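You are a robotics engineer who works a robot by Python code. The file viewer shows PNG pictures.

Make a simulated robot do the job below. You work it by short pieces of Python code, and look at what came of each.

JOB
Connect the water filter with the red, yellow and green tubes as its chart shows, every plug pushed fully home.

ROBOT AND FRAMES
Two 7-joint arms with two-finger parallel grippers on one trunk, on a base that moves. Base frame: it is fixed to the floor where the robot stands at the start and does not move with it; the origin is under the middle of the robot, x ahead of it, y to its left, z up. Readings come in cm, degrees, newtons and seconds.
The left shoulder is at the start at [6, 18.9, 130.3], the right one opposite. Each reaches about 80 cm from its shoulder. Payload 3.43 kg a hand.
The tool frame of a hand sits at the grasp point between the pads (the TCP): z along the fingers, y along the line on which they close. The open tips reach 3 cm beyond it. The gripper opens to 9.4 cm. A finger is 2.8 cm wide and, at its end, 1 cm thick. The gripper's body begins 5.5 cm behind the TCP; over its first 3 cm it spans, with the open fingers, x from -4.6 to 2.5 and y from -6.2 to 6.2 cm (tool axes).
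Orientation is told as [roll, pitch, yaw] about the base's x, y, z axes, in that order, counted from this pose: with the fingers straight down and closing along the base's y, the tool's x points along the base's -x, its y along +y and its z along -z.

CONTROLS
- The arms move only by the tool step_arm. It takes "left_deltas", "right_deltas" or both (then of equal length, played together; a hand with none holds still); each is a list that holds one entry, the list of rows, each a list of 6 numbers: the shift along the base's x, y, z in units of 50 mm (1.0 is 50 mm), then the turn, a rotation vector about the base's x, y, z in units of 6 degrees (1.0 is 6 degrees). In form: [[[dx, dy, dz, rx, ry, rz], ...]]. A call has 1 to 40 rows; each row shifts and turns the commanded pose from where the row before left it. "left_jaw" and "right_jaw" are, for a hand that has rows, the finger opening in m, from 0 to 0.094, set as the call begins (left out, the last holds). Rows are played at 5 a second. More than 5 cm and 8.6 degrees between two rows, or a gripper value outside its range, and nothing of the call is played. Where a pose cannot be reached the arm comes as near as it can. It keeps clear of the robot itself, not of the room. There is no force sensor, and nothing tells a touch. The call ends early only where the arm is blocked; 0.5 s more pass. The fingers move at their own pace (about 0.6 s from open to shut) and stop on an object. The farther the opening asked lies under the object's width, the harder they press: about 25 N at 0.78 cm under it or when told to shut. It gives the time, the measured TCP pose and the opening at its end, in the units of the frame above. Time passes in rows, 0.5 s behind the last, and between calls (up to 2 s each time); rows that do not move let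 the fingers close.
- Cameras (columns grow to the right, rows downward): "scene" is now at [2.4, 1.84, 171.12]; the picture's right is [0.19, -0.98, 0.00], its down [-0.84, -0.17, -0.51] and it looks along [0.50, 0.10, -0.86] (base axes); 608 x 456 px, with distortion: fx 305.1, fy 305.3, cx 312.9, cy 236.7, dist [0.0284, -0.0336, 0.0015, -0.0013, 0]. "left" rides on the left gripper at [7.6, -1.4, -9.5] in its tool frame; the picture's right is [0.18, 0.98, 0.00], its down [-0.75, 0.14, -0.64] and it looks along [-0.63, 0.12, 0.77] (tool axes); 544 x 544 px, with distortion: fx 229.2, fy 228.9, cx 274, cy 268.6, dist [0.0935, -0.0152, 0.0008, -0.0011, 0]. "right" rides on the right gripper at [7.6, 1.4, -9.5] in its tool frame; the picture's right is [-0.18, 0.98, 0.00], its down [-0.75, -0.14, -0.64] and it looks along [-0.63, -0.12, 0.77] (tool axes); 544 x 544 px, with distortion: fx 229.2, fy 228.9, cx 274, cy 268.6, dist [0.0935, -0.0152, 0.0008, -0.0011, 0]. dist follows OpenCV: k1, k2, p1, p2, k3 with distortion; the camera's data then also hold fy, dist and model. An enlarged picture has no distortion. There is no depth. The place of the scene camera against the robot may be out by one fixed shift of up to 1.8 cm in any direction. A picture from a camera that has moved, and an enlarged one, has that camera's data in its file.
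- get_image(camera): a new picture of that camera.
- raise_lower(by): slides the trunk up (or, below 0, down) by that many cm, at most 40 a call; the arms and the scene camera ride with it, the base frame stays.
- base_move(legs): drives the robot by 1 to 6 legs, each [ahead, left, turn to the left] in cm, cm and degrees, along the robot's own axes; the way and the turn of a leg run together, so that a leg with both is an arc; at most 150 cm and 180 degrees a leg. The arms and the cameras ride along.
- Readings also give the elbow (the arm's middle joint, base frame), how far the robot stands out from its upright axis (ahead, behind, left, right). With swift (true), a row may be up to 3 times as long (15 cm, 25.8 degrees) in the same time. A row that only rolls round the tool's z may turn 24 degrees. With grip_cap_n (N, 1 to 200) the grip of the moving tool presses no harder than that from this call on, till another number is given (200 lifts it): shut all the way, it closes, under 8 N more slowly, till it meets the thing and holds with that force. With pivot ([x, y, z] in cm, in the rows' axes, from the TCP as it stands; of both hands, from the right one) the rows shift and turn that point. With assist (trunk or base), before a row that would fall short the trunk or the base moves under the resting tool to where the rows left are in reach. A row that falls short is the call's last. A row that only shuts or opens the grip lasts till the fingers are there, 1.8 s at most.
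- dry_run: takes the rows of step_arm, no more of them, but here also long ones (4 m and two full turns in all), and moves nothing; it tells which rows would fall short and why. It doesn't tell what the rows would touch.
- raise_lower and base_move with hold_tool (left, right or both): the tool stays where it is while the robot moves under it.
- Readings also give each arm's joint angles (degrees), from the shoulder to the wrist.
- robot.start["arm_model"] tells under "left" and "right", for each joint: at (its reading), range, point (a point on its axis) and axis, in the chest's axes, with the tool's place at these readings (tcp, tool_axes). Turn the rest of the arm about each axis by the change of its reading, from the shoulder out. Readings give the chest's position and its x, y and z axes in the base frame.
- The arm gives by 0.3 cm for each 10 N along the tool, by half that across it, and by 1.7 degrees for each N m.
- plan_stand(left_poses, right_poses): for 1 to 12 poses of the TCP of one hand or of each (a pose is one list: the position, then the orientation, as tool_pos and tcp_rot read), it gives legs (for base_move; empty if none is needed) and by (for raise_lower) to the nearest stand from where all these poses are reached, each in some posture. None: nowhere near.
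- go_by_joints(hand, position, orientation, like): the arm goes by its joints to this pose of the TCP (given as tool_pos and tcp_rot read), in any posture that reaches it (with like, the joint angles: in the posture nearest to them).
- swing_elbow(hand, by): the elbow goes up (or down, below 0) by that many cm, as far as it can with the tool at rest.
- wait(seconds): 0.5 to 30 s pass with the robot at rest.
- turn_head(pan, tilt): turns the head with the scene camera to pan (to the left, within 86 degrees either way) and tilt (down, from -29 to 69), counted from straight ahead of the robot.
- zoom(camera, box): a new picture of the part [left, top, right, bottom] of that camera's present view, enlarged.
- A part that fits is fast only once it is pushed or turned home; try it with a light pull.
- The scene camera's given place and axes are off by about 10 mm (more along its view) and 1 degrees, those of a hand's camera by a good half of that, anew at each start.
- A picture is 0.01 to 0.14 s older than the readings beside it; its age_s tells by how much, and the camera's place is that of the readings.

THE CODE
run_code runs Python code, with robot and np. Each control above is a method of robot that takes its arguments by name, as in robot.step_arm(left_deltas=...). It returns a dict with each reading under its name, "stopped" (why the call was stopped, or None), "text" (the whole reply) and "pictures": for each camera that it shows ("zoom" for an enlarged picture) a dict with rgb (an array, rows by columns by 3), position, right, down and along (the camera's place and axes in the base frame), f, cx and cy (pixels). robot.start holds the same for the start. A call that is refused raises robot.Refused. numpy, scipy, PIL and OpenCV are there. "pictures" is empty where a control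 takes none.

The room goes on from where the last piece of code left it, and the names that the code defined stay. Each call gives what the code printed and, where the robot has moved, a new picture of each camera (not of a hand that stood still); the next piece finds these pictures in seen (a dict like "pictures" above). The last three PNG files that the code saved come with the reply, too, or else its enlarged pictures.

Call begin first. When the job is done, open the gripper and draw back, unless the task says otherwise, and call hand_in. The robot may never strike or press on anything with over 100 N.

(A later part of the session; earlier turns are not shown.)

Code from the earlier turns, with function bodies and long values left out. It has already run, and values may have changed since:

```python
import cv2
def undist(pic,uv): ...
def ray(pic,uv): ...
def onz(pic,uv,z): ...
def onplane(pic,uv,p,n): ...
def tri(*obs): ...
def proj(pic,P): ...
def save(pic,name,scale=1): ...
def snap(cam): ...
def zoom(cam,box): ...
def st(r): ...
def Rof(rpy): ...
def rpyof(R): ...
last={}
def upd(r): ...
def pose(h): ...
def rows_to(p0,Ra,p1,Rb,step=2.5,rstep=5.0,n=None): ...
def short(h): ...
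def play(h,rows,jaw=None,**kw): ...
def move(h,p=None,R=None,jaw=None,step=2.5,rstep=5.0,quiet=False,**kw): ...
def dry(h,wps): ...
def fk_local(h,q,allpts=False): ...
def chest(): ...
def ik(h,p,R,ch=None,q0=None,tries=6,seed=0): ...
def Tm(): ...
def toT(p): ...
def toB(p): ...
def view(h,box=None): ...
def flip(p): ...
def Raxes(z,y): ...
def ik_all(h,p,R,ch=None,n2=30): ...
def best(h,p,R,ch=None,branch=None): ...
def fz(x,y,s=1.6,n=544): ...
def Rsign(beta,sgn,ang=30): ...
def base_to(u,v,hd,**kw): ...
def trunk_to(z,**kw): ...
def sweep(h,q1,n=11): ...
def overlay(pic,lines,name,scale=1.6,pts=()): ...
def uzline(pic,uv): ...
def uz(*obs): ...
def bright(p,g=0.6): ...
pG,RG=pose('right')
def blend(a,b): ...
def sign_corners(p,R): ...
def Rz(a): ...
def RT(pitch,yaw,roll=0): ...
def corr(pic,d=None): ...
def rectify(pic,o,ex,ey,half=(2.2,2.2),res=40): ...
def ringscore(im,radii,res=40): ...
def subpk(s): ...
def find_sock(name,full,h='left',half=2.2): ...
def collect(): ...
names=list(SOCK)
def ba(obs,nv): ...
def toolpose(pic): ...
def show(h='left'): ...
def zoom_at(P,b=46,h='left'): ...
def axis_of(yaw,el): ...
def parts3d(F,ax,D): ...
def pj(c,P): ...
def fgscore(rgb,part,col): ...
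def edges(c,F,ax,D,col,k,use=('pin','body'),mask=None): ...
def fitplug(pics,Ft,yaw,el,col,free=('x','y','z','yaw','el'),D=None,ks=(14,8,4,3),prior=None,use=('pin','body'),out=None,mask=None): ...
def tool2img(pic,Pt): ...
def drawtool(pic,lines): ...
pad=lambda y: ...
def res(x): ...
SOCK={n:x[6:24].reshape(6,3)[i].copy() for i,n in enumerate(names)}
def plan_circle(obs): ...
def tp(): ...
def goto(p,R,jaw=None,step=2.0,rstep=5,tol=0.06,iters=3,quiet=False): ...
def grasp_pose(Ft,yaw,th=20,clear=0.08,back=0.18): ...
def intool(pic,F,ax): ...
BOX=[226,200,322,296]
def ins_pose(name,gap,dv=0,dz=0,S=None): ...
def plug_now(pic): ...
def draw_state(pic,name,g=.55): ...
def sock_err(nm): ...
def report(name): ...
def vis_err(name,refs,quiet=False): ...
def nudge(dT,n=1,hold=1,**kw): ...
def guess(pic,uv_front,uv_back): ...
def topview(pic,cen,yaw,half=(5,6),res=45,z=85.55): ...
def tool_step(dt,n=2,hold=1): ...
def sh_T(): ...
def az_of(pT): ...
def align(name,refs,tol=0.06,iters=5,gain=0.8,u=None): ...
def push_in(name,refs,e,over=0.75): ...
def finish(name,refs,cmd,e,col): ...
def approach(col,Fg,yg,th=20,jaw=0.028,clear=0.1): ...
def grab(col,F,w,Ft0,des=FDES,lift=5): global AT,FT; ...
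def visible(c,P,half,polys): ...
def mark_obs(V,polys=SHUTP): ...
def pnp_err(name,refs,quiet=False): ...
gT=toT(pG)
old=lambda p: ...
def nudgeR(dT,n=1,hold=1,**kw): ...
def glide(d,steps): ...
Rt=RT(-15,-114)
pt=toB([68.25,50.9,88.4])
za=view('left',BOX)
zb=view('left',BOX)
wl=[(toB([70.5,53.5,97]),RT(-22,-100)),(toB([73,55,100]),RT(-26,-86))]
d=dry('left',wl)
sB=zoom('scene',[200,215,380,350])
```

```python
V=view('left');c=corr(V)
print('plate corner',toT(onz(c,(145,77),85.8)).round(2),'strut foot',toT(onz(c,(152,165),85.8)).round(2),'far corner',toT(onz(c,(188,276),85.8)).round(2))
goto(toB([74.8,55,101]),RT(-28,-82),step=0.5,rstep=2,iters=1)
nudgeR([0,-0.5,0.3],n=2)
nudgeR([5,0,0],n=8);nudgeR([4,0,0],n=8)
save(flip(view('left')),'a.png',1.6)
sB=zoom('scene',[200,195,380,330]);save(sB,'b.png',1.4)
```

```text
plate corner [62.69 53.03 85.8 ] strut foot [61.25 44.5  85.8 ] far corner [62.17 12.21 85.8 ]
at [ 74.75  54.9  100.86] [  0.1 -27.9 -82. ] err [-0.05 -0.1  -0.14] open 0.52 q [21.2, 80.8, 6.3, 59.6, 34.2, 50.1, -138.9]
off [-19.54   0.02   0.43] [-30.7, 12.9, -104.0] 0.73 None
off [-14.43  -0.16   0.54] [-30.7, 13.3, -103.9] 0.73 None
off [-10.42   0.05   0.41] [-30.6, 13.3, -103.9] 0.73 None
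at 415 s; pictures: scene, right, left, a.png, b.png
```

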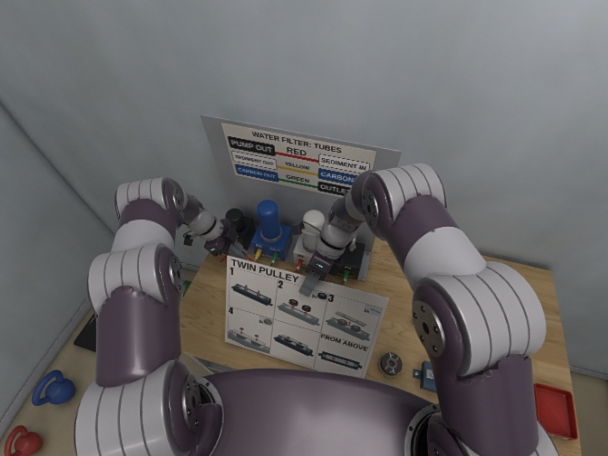

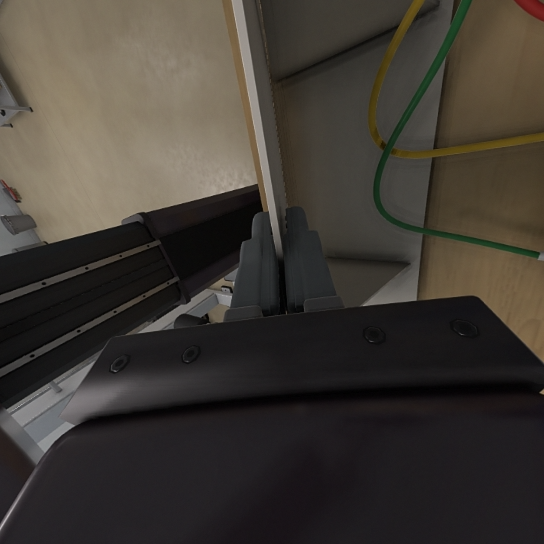

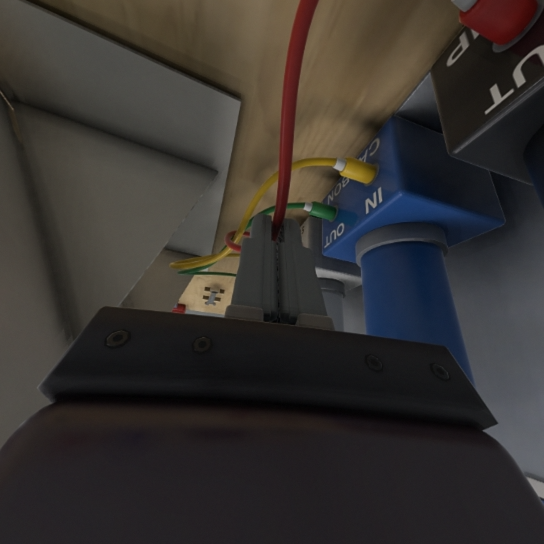

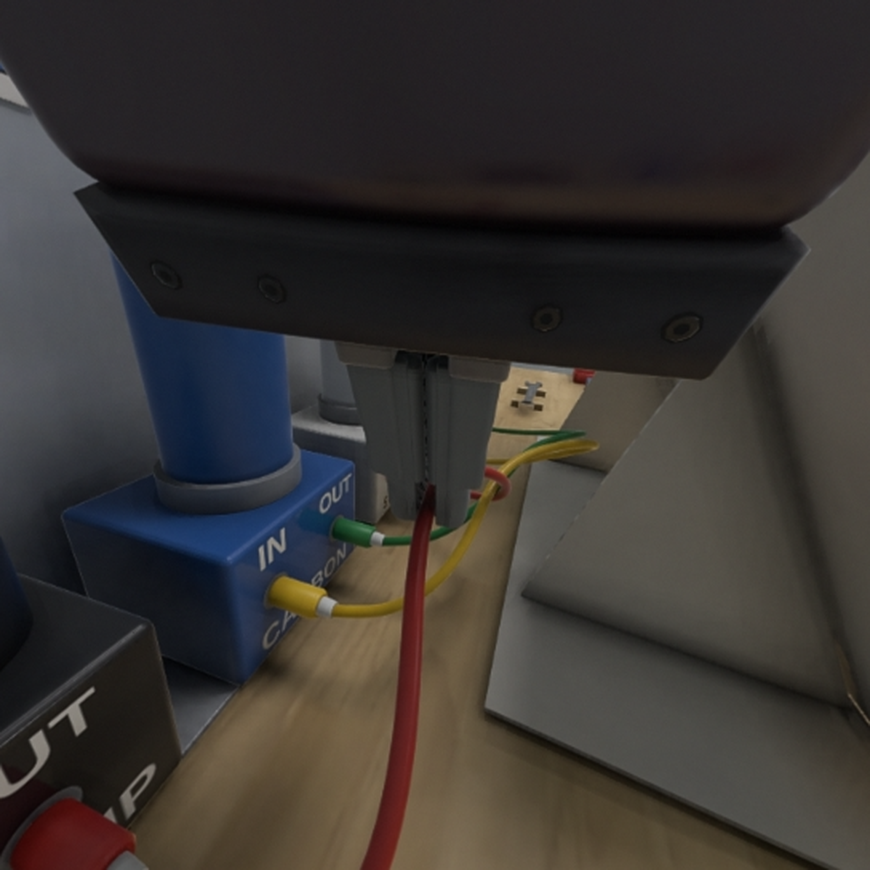

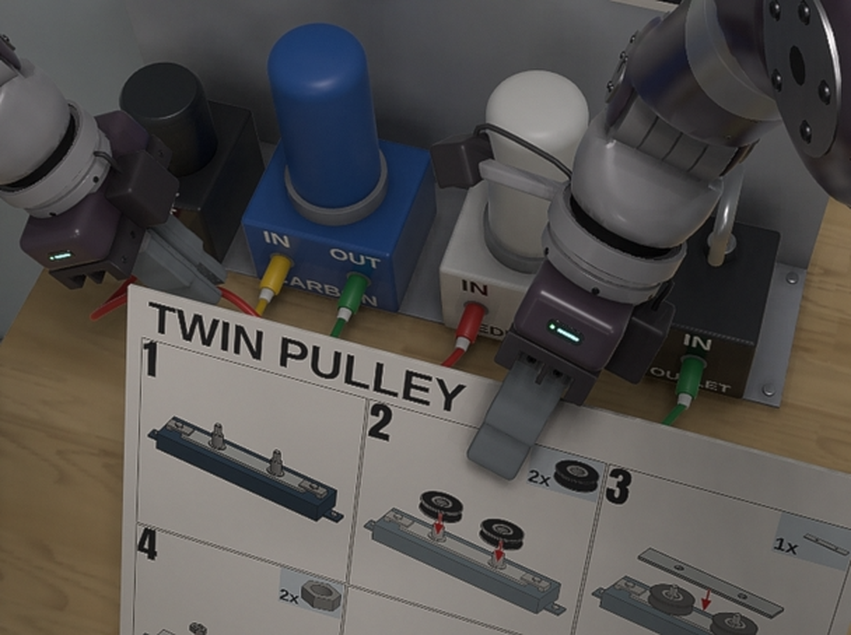

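```python
goto(toB([75.3,55.8,100.7]),RT(-28,-82),step=0.5,iters=1)
vs=[]
ok=glide(1.15,3);vs.append(flip(view('left')))
if ok: ok=glide(1.15,3)
vs.append(flip(view('left')))
save(np.hstack(vs),'a.png',1.4)
sB=zoom('scene',[190,185,370,320]);save(sB,'b.png',1.4)
```

```text
at [ 75.23  55.81 100.84] [ -0.1 -28.  -81.8] err [-0.07  0.01  0.14] open 0.52 q [21.9, 83.3, 4.6, 56.1, 32.8, 52.7, -137.4]
off [-9.14 -0.06  0.37] [-30.7, 13.2, -103.9] 0.73 None
off [-8.02  0.05  0.33] [-30.7, 13.2, -103.9] 0.73 None
off [-6.97  0.06  0.52] [-30.7, 13.2, -103.9] 0.73 None
off [-5.75 -0.09  0.47] [-30.7, 13.2, -103.9] 0.73 None
off [-4.62 -0.15  0.41] [-30.9, 13.1, -103.9] 0.73 None
off [-3.6   0.06  0.37] [-31.0, 13.2, -103.7] 0.73 None
at 423 s; pictures: scene, right, left, a.png, b.png
```

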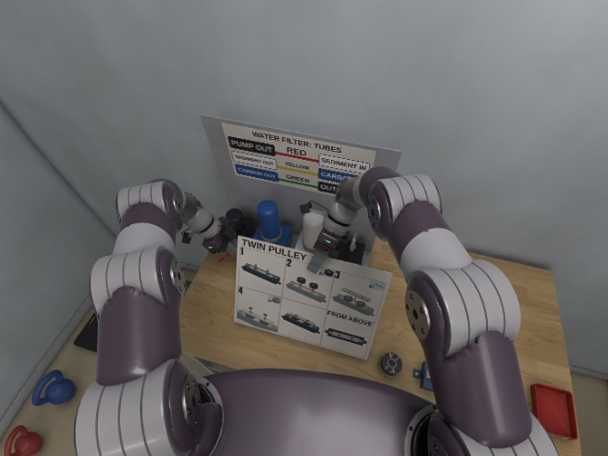

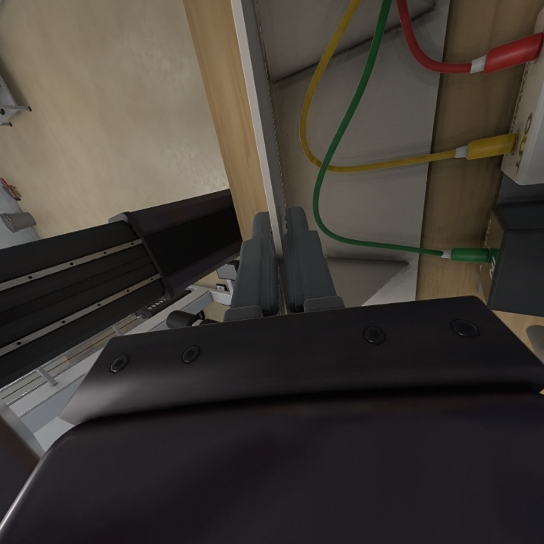

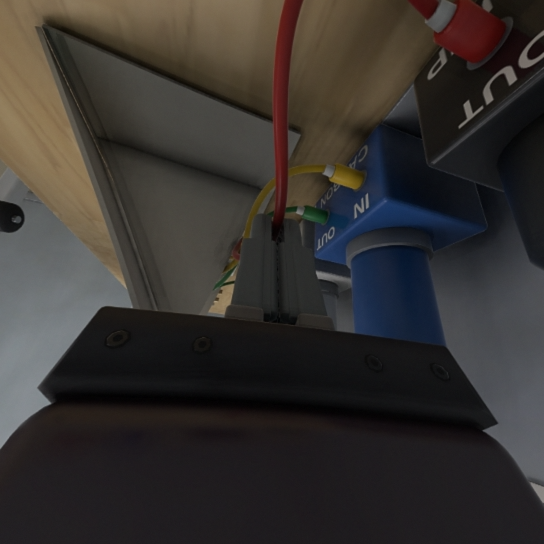

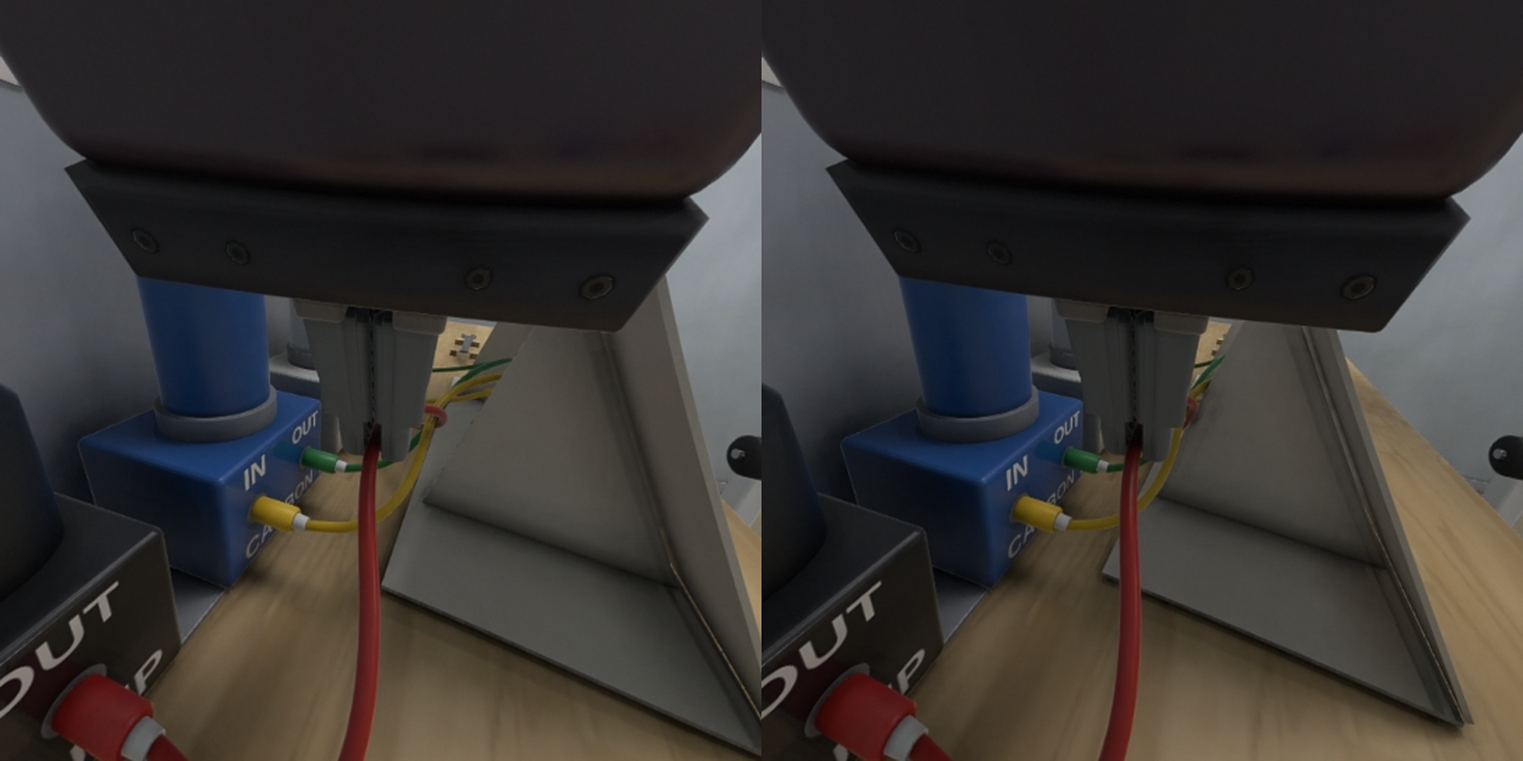

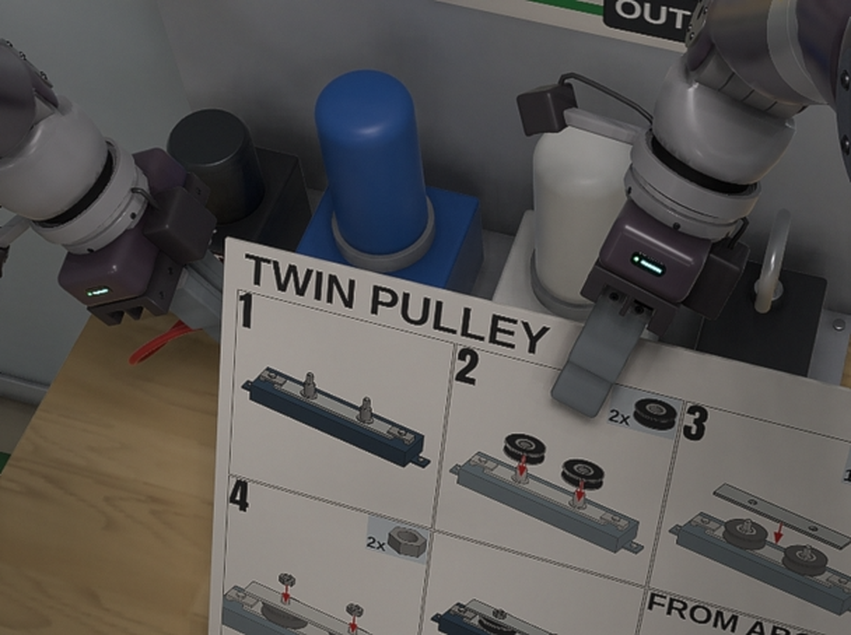

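```python
nudgeR([0.3,0,0],n=2);nudgeR([0,0,-0.55],n=3)
p,R=tp()
play('left',[[0]*6]*4,jaw=0.02)
za=flip(view('left'))
goto(p+toB([-0.5,4,3]),R,step=0.7,iters=1)
goto(toB([73,66,104]),RT(-25,-74),step=1.5,iters=1,jaw=0.094)
short('right')
Zs=view('left',[130,70,390,330]);save(flip(Zs),'b.png',1.6);save(za,'a.png')
```

```text
off [-3.39 -0.1   0.44] [-30.8, 13.2, -103.7] 0.73 None
off [-3.12 -0.07  0.06] [-30.7, 13.3, -103.6] 0.73 None
at [ 75.01  58.21 102.72] [ -0.1 -28.1 -81.9] err [ 0.32 -1.61 -1.16] open 2.01 q [24.4, 88.9, -10.6, 63.6, 31.0, 55.3, -137.6]
at [ 73.55  62.62 103.5 ] [  0.1 -26.2 -77.4] err [ 0.55 -3.38 -0.5 ] open 9.39 q [28.9, 87.7, -10.4, 63.3, 29.0, 54.9, -135.8]
right [75.53, 23.11, 109.93] [-30.8, 13.3, -103.6] open 0.73 q [-16.5, 63.7, 20.9, 53.8, -150.0, -65.1, -77.8] stopped None t 428.8
at 429 s; pictures: scene, right, left, b.png, a.png
```

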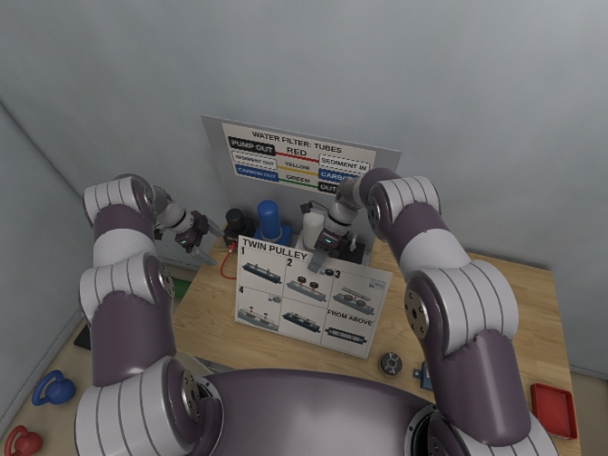

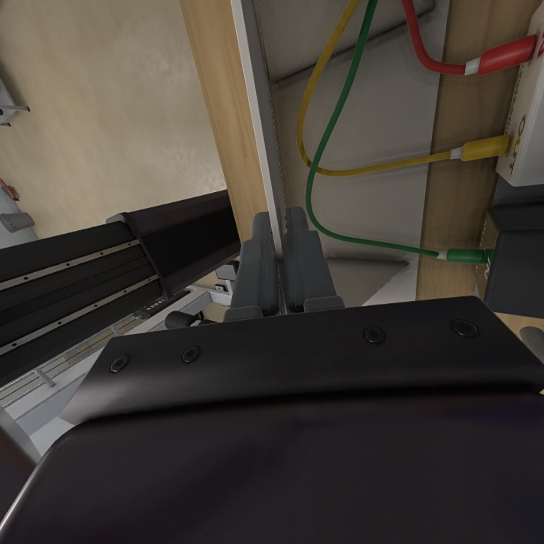

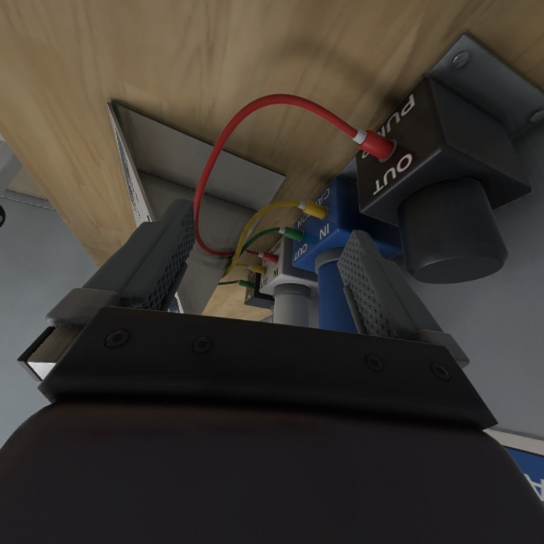

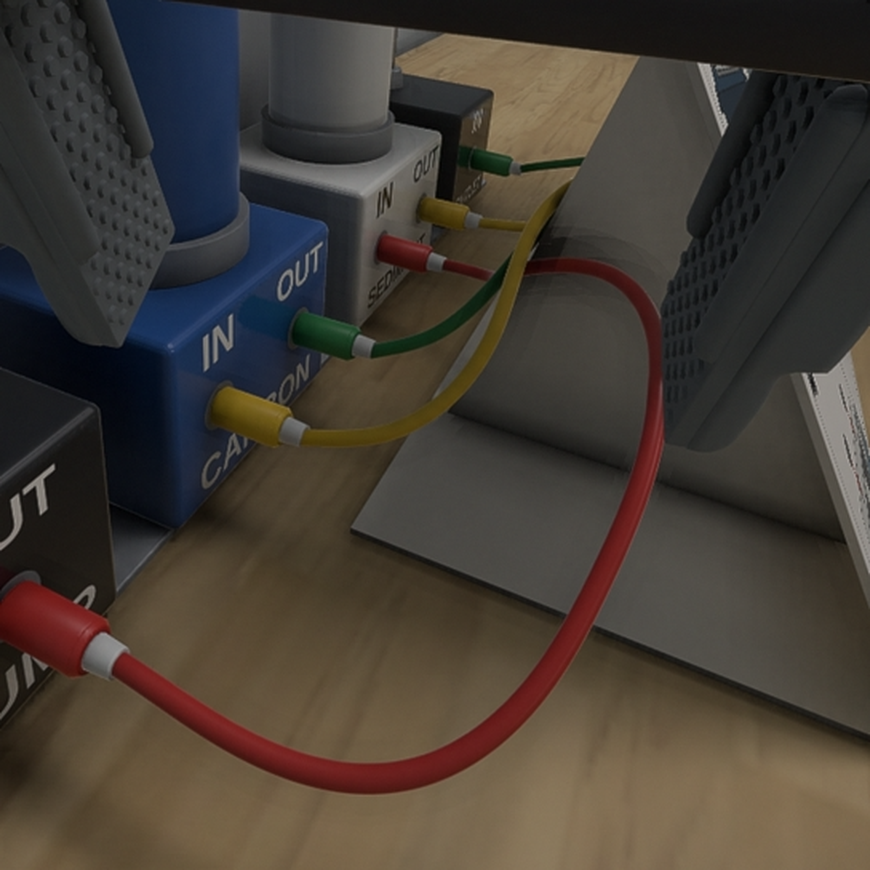

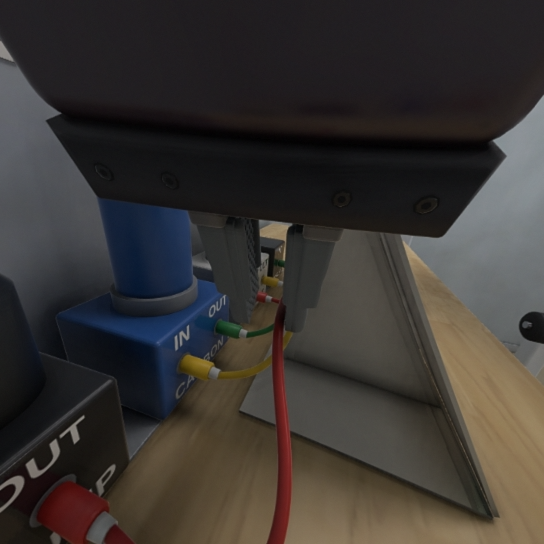

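```python
A0=view('left',[90,70,350,330])
play('right',[[0]*6]*4,jaw=0.03);short('right')
A1=view('left',[90,70,350,330])
upd(robot.wait(seconds=8))
A2=view('left',[90,70,350,330])
save(np.hstack([blend(A0,A1)[::-1,::-1],blend(A1,A2)[::-1,::-1]]),'a.png',1.4)
```

```text
right [75.63, 23.06, 109.83] [-30.9, 13.1, -104.2] open 3.02 q [-16.5, 63.8, 21.0, 53.7, -149.8, -64.9, -77.5] stopped None t 430.0
at 438 s; pictures: scene, right, a.png
```

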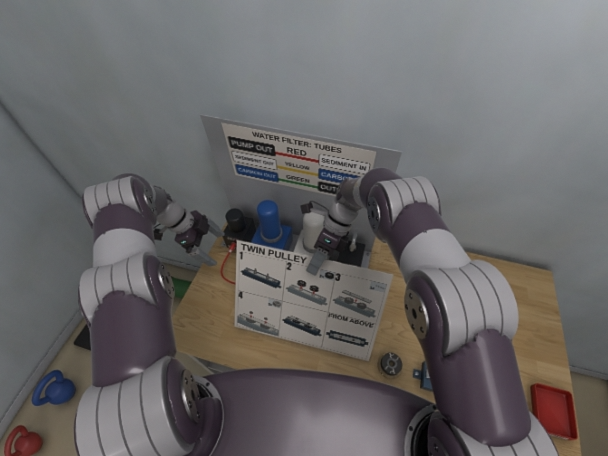

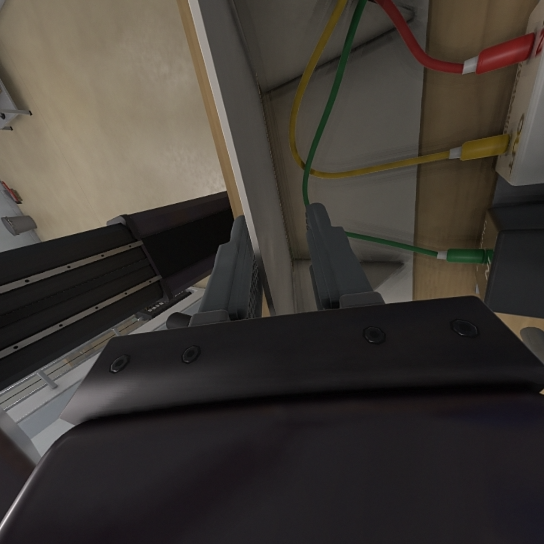

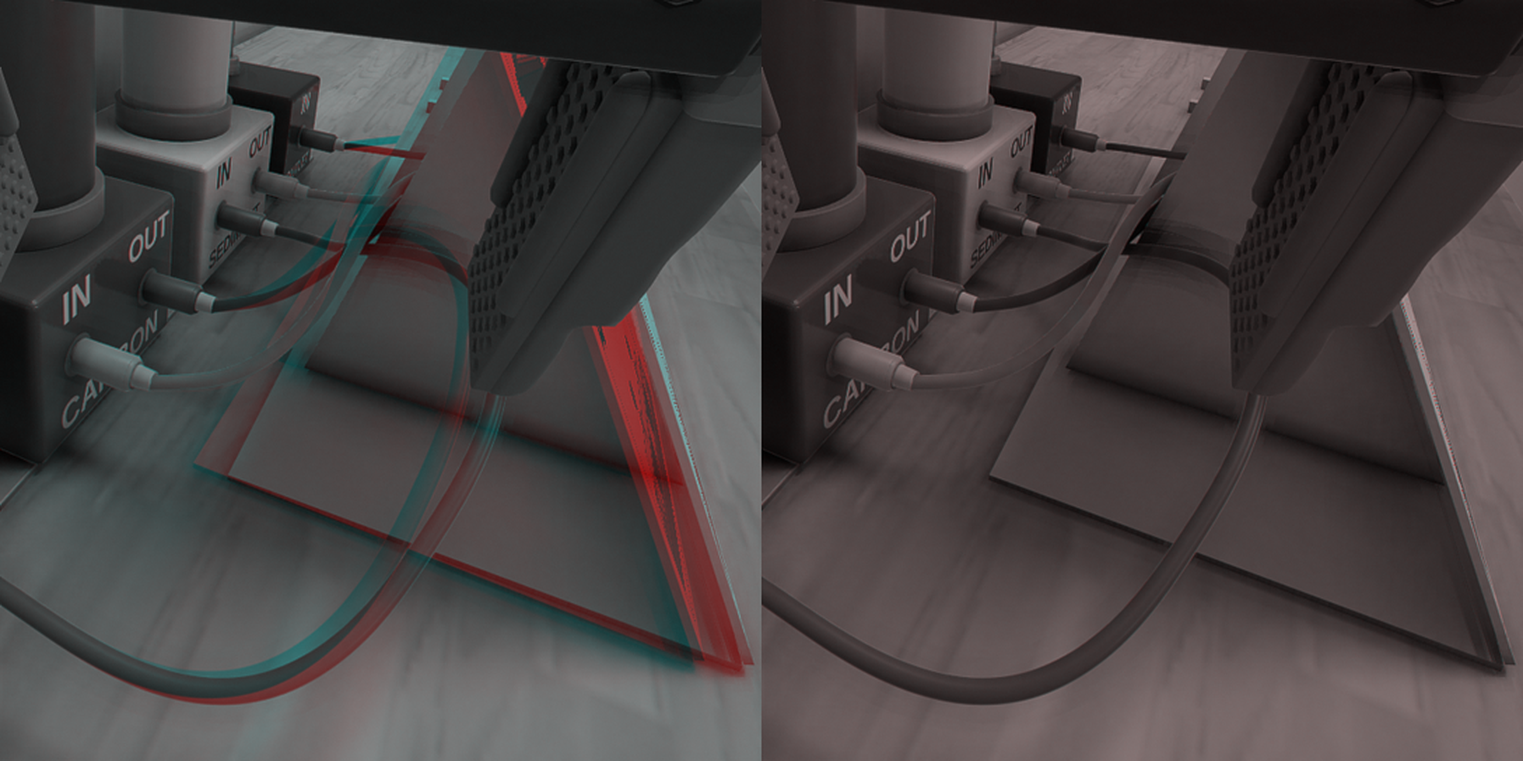

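```python
def pick_corner(pic,uv,z=85.55): return toT(onz(corr(pic),fz(*uv,s=1.4),z)).round(2)
print('held',pick_corner(A0,(194,463)),pick_corner(A0,(697,662)))
print('free',pick_corner(A2,(990-761,477)),pick_corner(A2,(1504-761,668)))
za=view('right',[200,170,350,320])
nudgeR([-0.7,0,0.4],n=3,hold=5)
A3=view('left',[90,70,350,330]);zb=view('right',[200,170,350,320])
save(blend(A2,A3)[::-1,::-1],'a.png',1.4);save(np.hstack([bright(za),bright(zb)]),'b.png')
```

```text
held [77.98 52.35 85.55] [59.14 52.37 85.55]
free [76.37 52.38 85.55] [57.71 51.9  85.55]
off [-3.91  0.03  0.35] [-30.8, 13.2, -104.1] 3.02 None
at 440 s; pictures: scene, right, a.png, b.png
```

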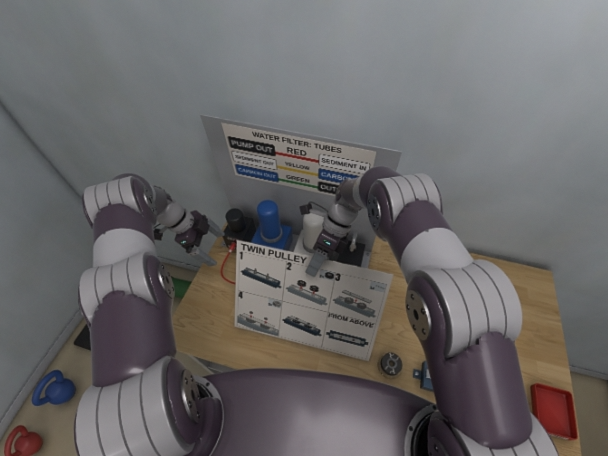

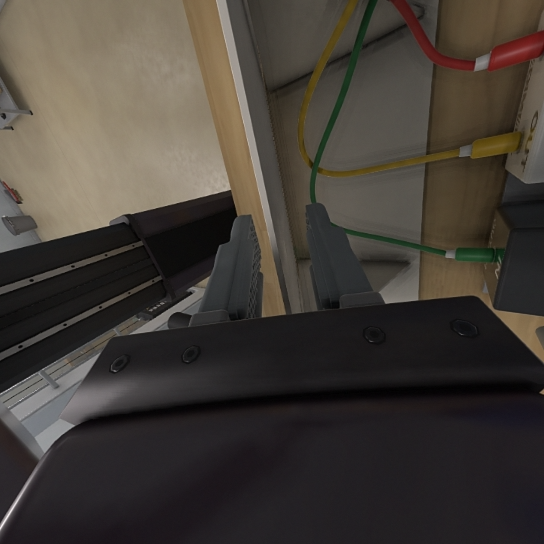

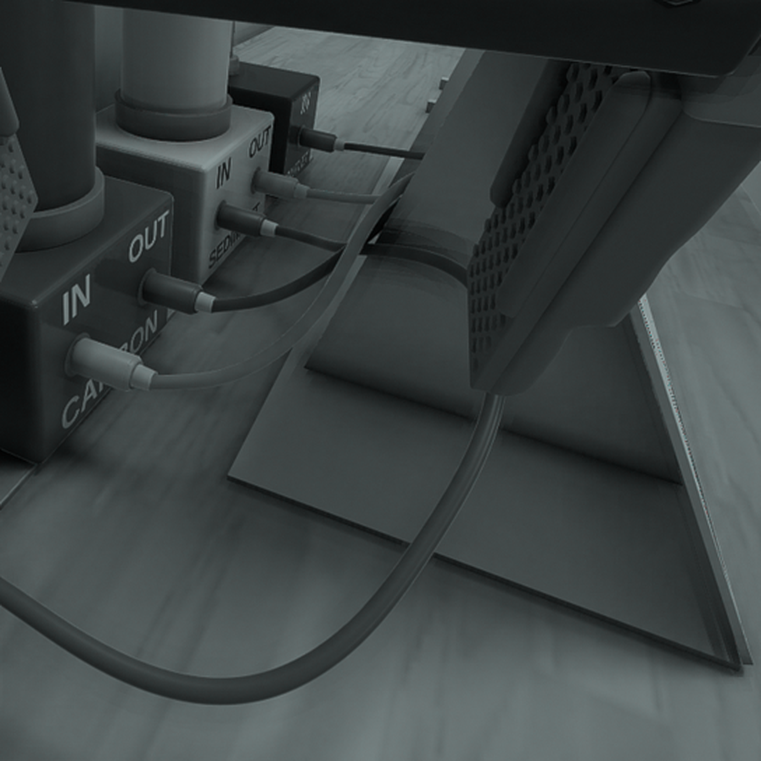

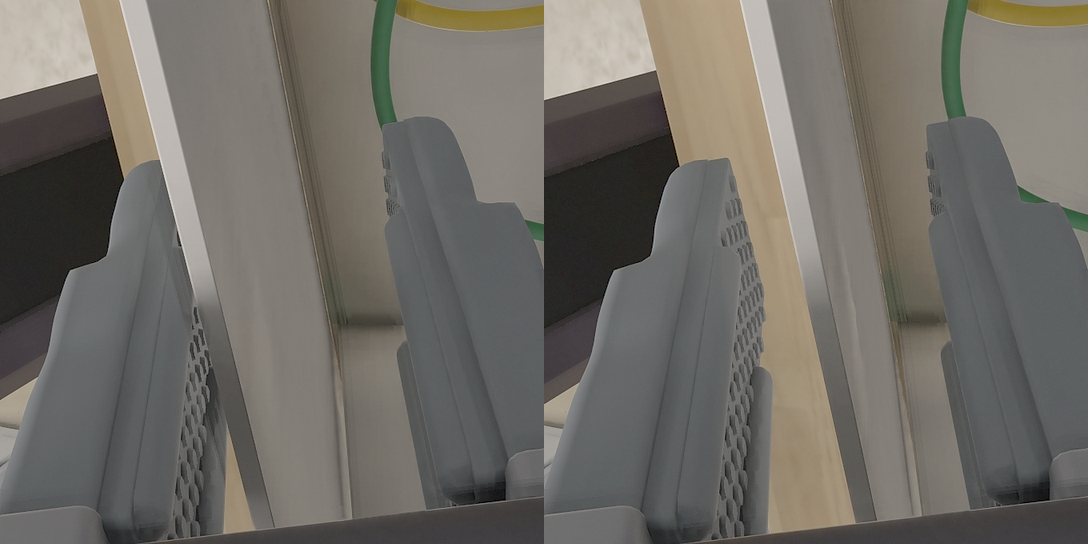

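```python
Rn=Rz(9)@RG;pn=toB(gT+[-3.5,1.0,0.4])
d=dry('right',[(pn,Rn)])
move('right',toB(gT+[-4.15,0.1,0.05]),Rz(1.4)@RG,step=0.3)
play('right',[[0]*6]*4,jaw=0.0);short('right')
A4=view('left',[90,70,350,330])
nudgeR([0,0,0.4],n=2)
p,R=pose('right');print(toT(p)-gT)
if 'fall short' not in d['text']:
    play('right',rows_to(p,R,pn,Rn,n=12)+[[0]*6]);print(toT(pose('right')[0])-gT,last['right_tcp_rot'],last['right_joint angles'])
A5=view('left',[90,70,350,330])
save(np.hstack([blend(A3,A4)[::-1,::-1],flip(A5)]),'a.png',1.4)
```

```text
every row is in reach
right [74.45, 23.13, 109.87] [-31.0, 13.0, -102.5] open 3.02 q [-17.2, 62.5, 21.9, 55.2, -150.2, -64.4, -78.6] stopped None t 440.4
right [74.61, 23.16, 109.93] [-31.1, 13.2, -102.1] open 0.74 q [-17.2, 62.8, 21.7, 54.9, -150.2, -64.8, -78.8] stopped None t 441.6
off [-4.06 -0.03  0.17] [-31.0, 12.7, -102.2] 0.74 None
[-4.06330369 -0.03103434  0.17      ]
[-3.3623937   1.11575474  0.62      ] [-31.2, 12.6, -94.5] [-19.2, 67.8, 17.1, 48.9, -154.6, -71.8, -79.1]
at 445 s; pictures: scene, right, a.png
```

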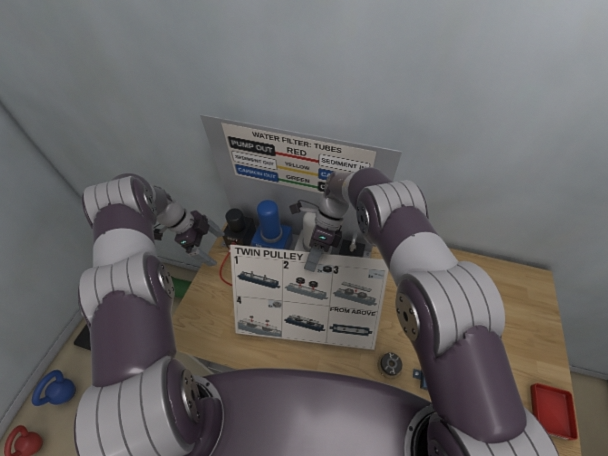

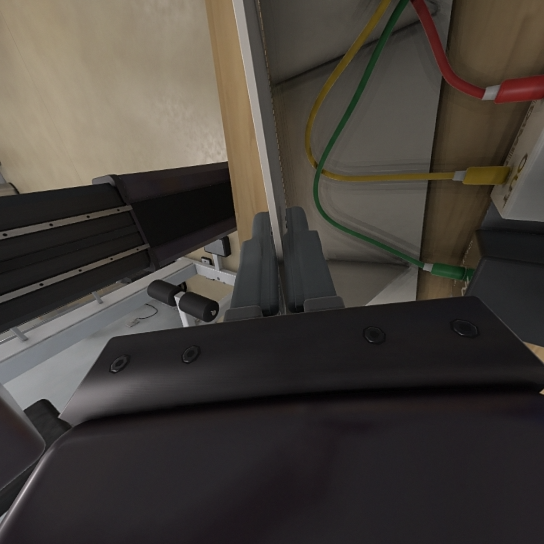

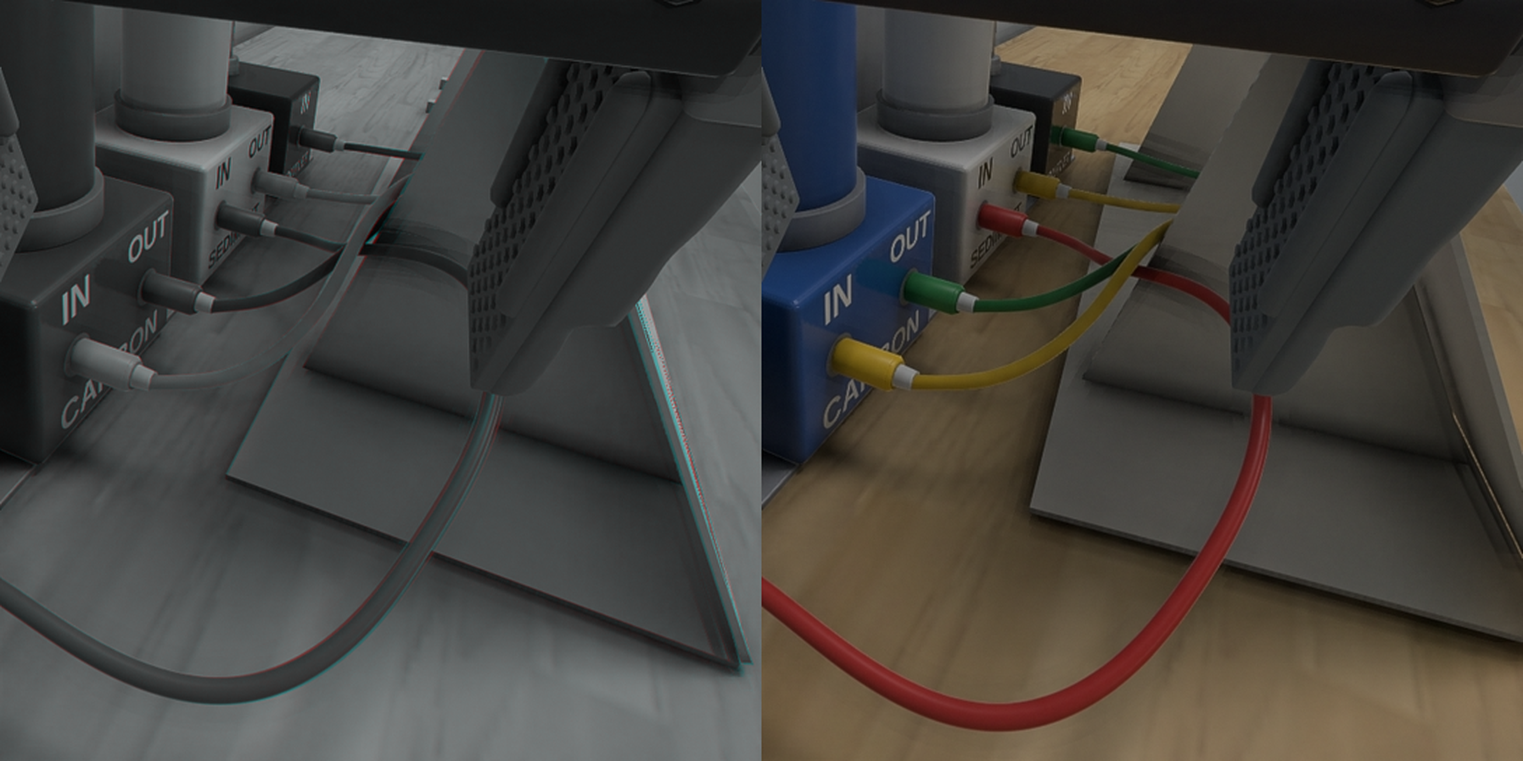

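```python
nudgeR([0,0,-0.65],n=4,hold=2)
B0=view('left',[70,60,350,340])
play('right',[[0]*6]*4,jaw=0.014);play('right',[[0]*6]*4,jaw=0.04);short('right')
B1=view('left',[70,60,350,340])
upd(robot.wait(seconds=10))
B2=view('left',[70,60,350,340])
save(np.hstack([blend(B0,B1)[::-1,::-1],blend(B1,B2)[::-1,::-1]]),'a.png',1.4)
```

```text
off [-3.55  0.97  0.08] [-31.3, 13.2, -94.6] 0.74 None
right [75.22, 24.1, 109.9] [-31.5, 13.5, -95.1] open 4.04 q [-18.7, 68.4, 17.5, 48.8, -153.4, -71.0, -80.3] stopped None t 448.8
at 459 s; pictures: scene, right, a.png
```

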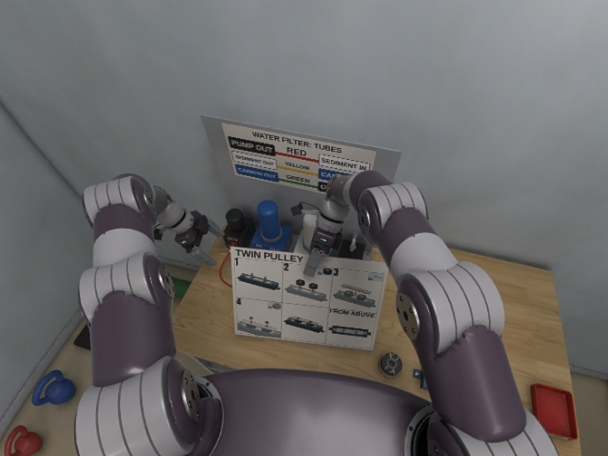

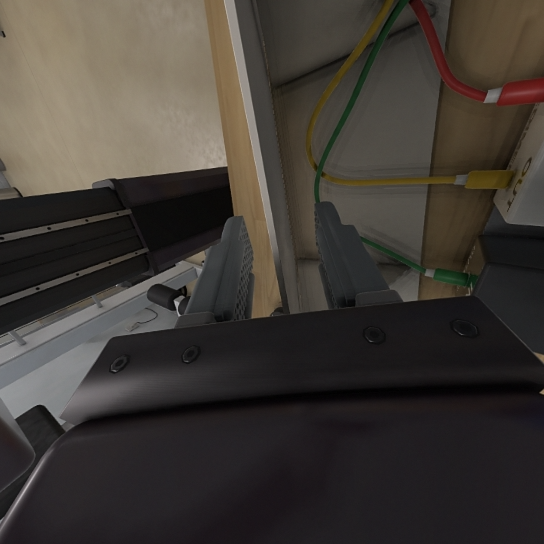

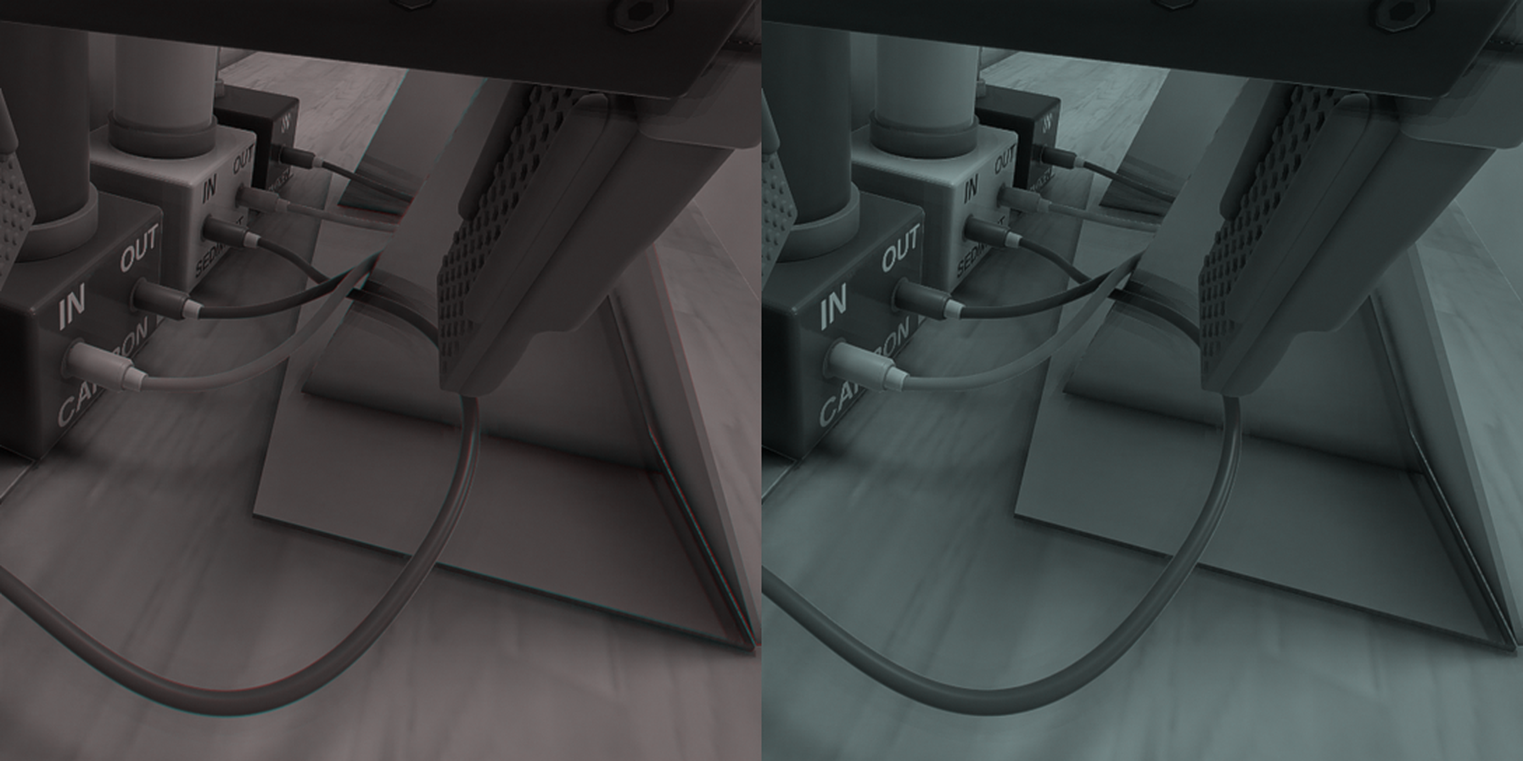

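```python
def sign_offsets(bl,fl):
    bl0=np.array([81.15,52.42]);fl0=np.array([62.3,52.44]);bl=np.array(bl[:2]);fl=np.array(fl[:2])
    th=np.arctan2(*(bl-fl)[::-1])-np.arctan2(*(bl0-fl0)[::-1]);Rm=np.array([[np.cos(th),-np.sin(th)],[np.sin(th),np.cos(th)]])
    m0=(bl0+fl0)/2;m=(bl+fl)/2;print('turn',np.degrees(th).round(1))
    for nm,q in dict(front=[62.3,30.9],com=[70,30.9],plate=[71.7,30.9],top=[77.5,30.9]).items():
        d=m+Rm@(np.array(q)-m0)-q;print(nm,d.round(2),np.linalg.norm(d).round(2))
bl=pick_corner(B2,(253,514));fl=pick_corner(B2,(752,646));print(bl,fl);sign_offsets(bl,fl)
p,R=pose('right');up=Rz(9)@toB([0.5,0,0.866])
wps=[(p+up*3.2,R),(p+up*3.2+[0,0,3.5],R),(p+up*3.2+[0,0,10],R)]
d=dry('right',wps)
if 'fall short' not in d['text']:
    move('right',*wps[0],step=0.7)
    move('right',*wps[1],jaw=0.09,step=0.7)
    move('right',*wps[2],step=1.2)
B3=view('left',[70,60,350,340]);save(blend(B2,B3)[::-1,::-1],'a.png',1.3)
```

```text
[74.07 53.66 85.55] [55.63 50.73 85.55]
turn 9.1
front [-3.36 -1.45] 3.66
com [-3.45 -0.24] 3.46
plate [-3.47  0.03] 3.47
top [-3.55  0.95] 3.67
every row is in reach
right [76.86, 24.24, 112.6] [-31.5, 13.5, -95.1] open 4.04 q [-18.2, 68.8, 14.3, 46.3, -154.4, -76.0, -78.2] stopped None t 460.4
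right [76.71, 24.23, 116.21] [-31.3, 13.5, -95.1] open 8.95 q [-18.2, 63.2, 14.8, 49.8, -154.7, -77.4, -77.4] stopped None t 462.0
right [76.9, 24.21, 122.67] [-31.2, 13.5, -95.1] open 8.95 q [-18.0, 56.2, 13.2, 52.6, -155.2, -82.5, -75.1] stopped None t 463.6
at 464 s; pictures: scene, right, a.png
```

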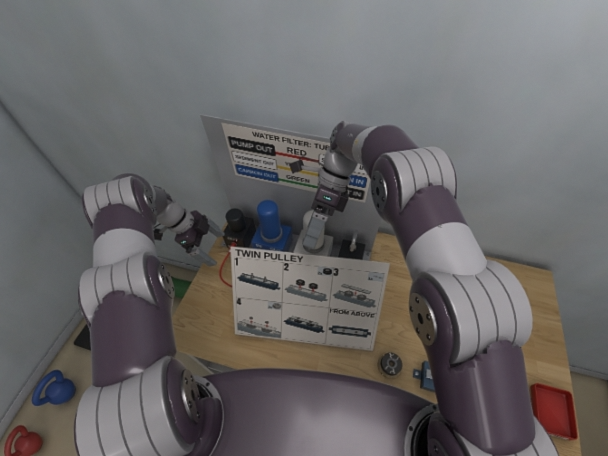

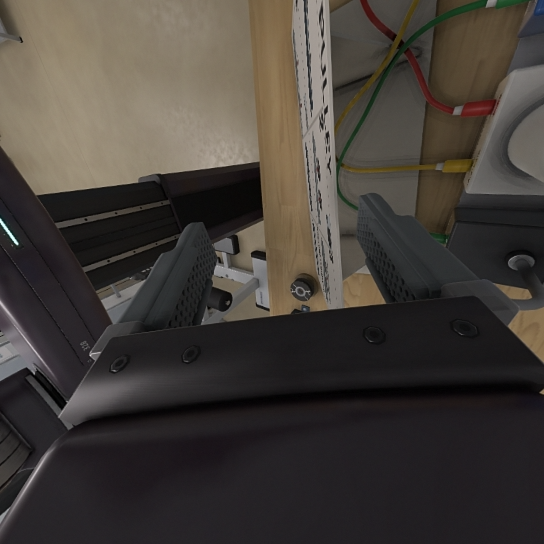

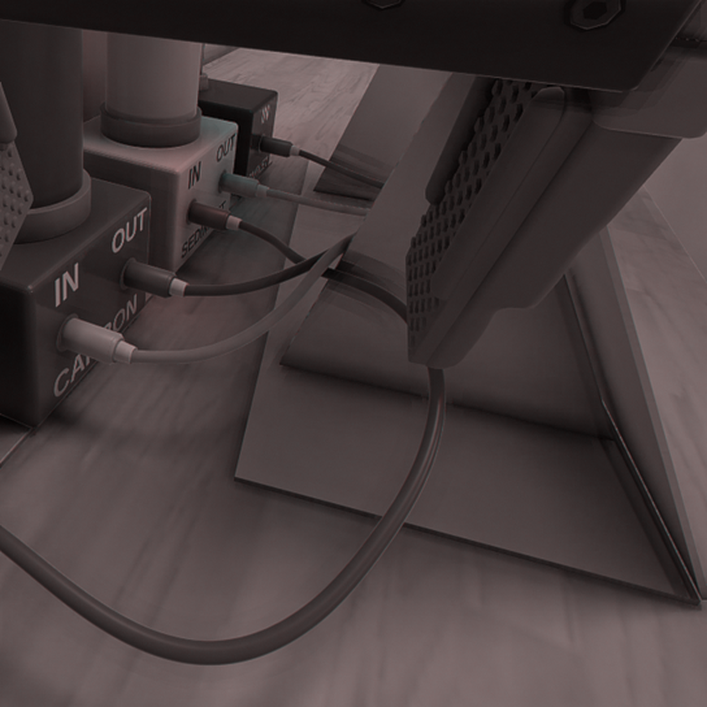

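```python
tiles=[]
for n in names:
    z=zoom_at(toB(SOCK[n]+[-1.2,0,0]),46);c=corr(z);uv=pj(c,toB(SOCK[n]+[-1.2,0,0])[None])[0]
    dist=np.linalg.norm(toB(SOCK[n])-c['position']);hw=int(min(250,c['f']*3.2/dist*1.15))
    im=cv2.getRectSubPix(bright(z,.6),(2*hw,2*hw),(float(uv[0]),float(uv[1])))[::-1,::-1]
    im=cv2.resize(im,(420,420),interpolation=cv2.INTER_CUBIC).copy();cv2.putText(im,n,(8,28),0,0.9,(255,0,255),2);tiles.append(im)
save(np.vstack([np.hstack(tiles[:3]),np.hstack(tiles[3:])]),'a.png')
save(bright(view('right',[400,0,544,260]),.65),'b.png')
```

```text
at 464 s; pictures: a.png, b.png
```

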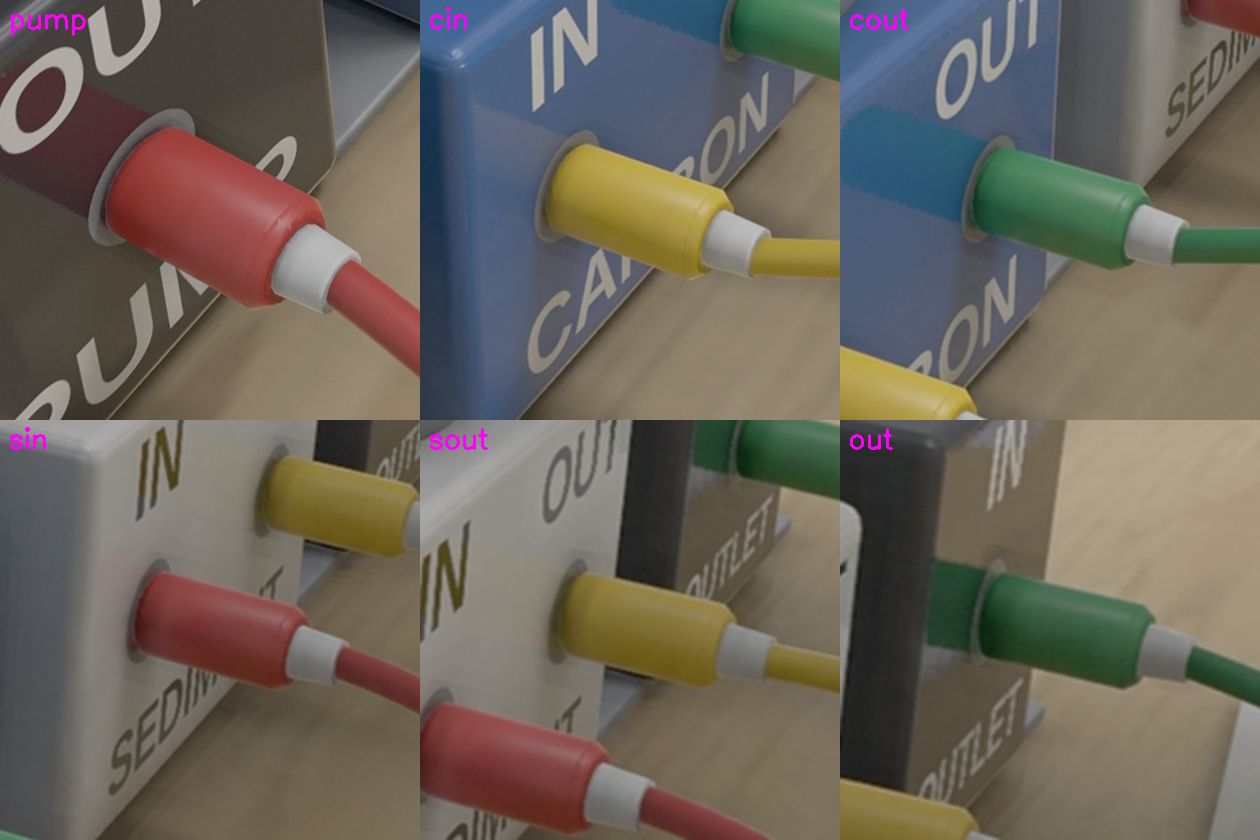

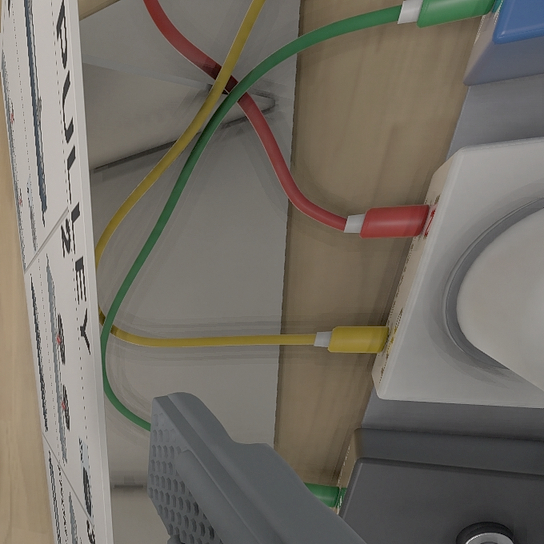

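```python
upd(robot.wait(seconds=25))
B4=view('left',[70,60,350,340]);save(blend(B2,B4)[::-1,::-1],'a.png',1.2)
wl=[(toB([71,65,109]),RT(-15,-70)),(toB([56,72,116]),RT(0,-25))]
d=dry('left',wl)
if 'fall short' not in d['text']:
    for p,R in wl: move('left',p,R,step=1.5)
    play('right',[[0]*6]*2,jaw=0.094)
    r=upd(robot.base_move(legs=[[-24,0,0]]));st(r)
    upd(robot.turn_head(pan=0,tilt=50))
    Sf=snap('scene');save(zoom('scene',[170,120,470,345]),'b.png',1.5)
```

```text
every row is in reach
left [76.35, 58.6, 109.09] [0.2, -15.1, -75.7] open 9.39 q [29.7, 71.1, -7.8, 81.8, 21.9, 41.7, -126.8] stopped None t 490.0
left [62.24, 66.68, 115.92] [0.4, 0.2, -29.4] open 9.39 q [43.0, 49.0, -3.3, 107.1, -0.5, 26.8, -76.2] stopped None t 492.8
stopped None; t 496.0; left_tool_pos [38.26, 65.0, 116.01]; left_tcp_rot [0.0, 0.4, -29.2]; left_opening 9.39; left_joint angles [42.9, 49.2, -3.4, 106.7, -0.9, 27.3, -75.9]; left_elbow [27.52, 53.31, 159.09]; right_tool_pos [53.2, 22.6, 122.65]; right_tcp_rot [-31.3, 13.4, -94.8]; right_opening 9.38; right_joint angles [-18.0, 56.6, 13.0, 52.2, -155.2, -82.9, -75.0]; right_elbow [40.3, 8.07, 150.95]; robot x, y, heading [5.57, 14.94, 4.5]; chest position [5.88, 15.13, 140.12];
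at 497 s; pictures: scene, right, left, a.png, b.png
```

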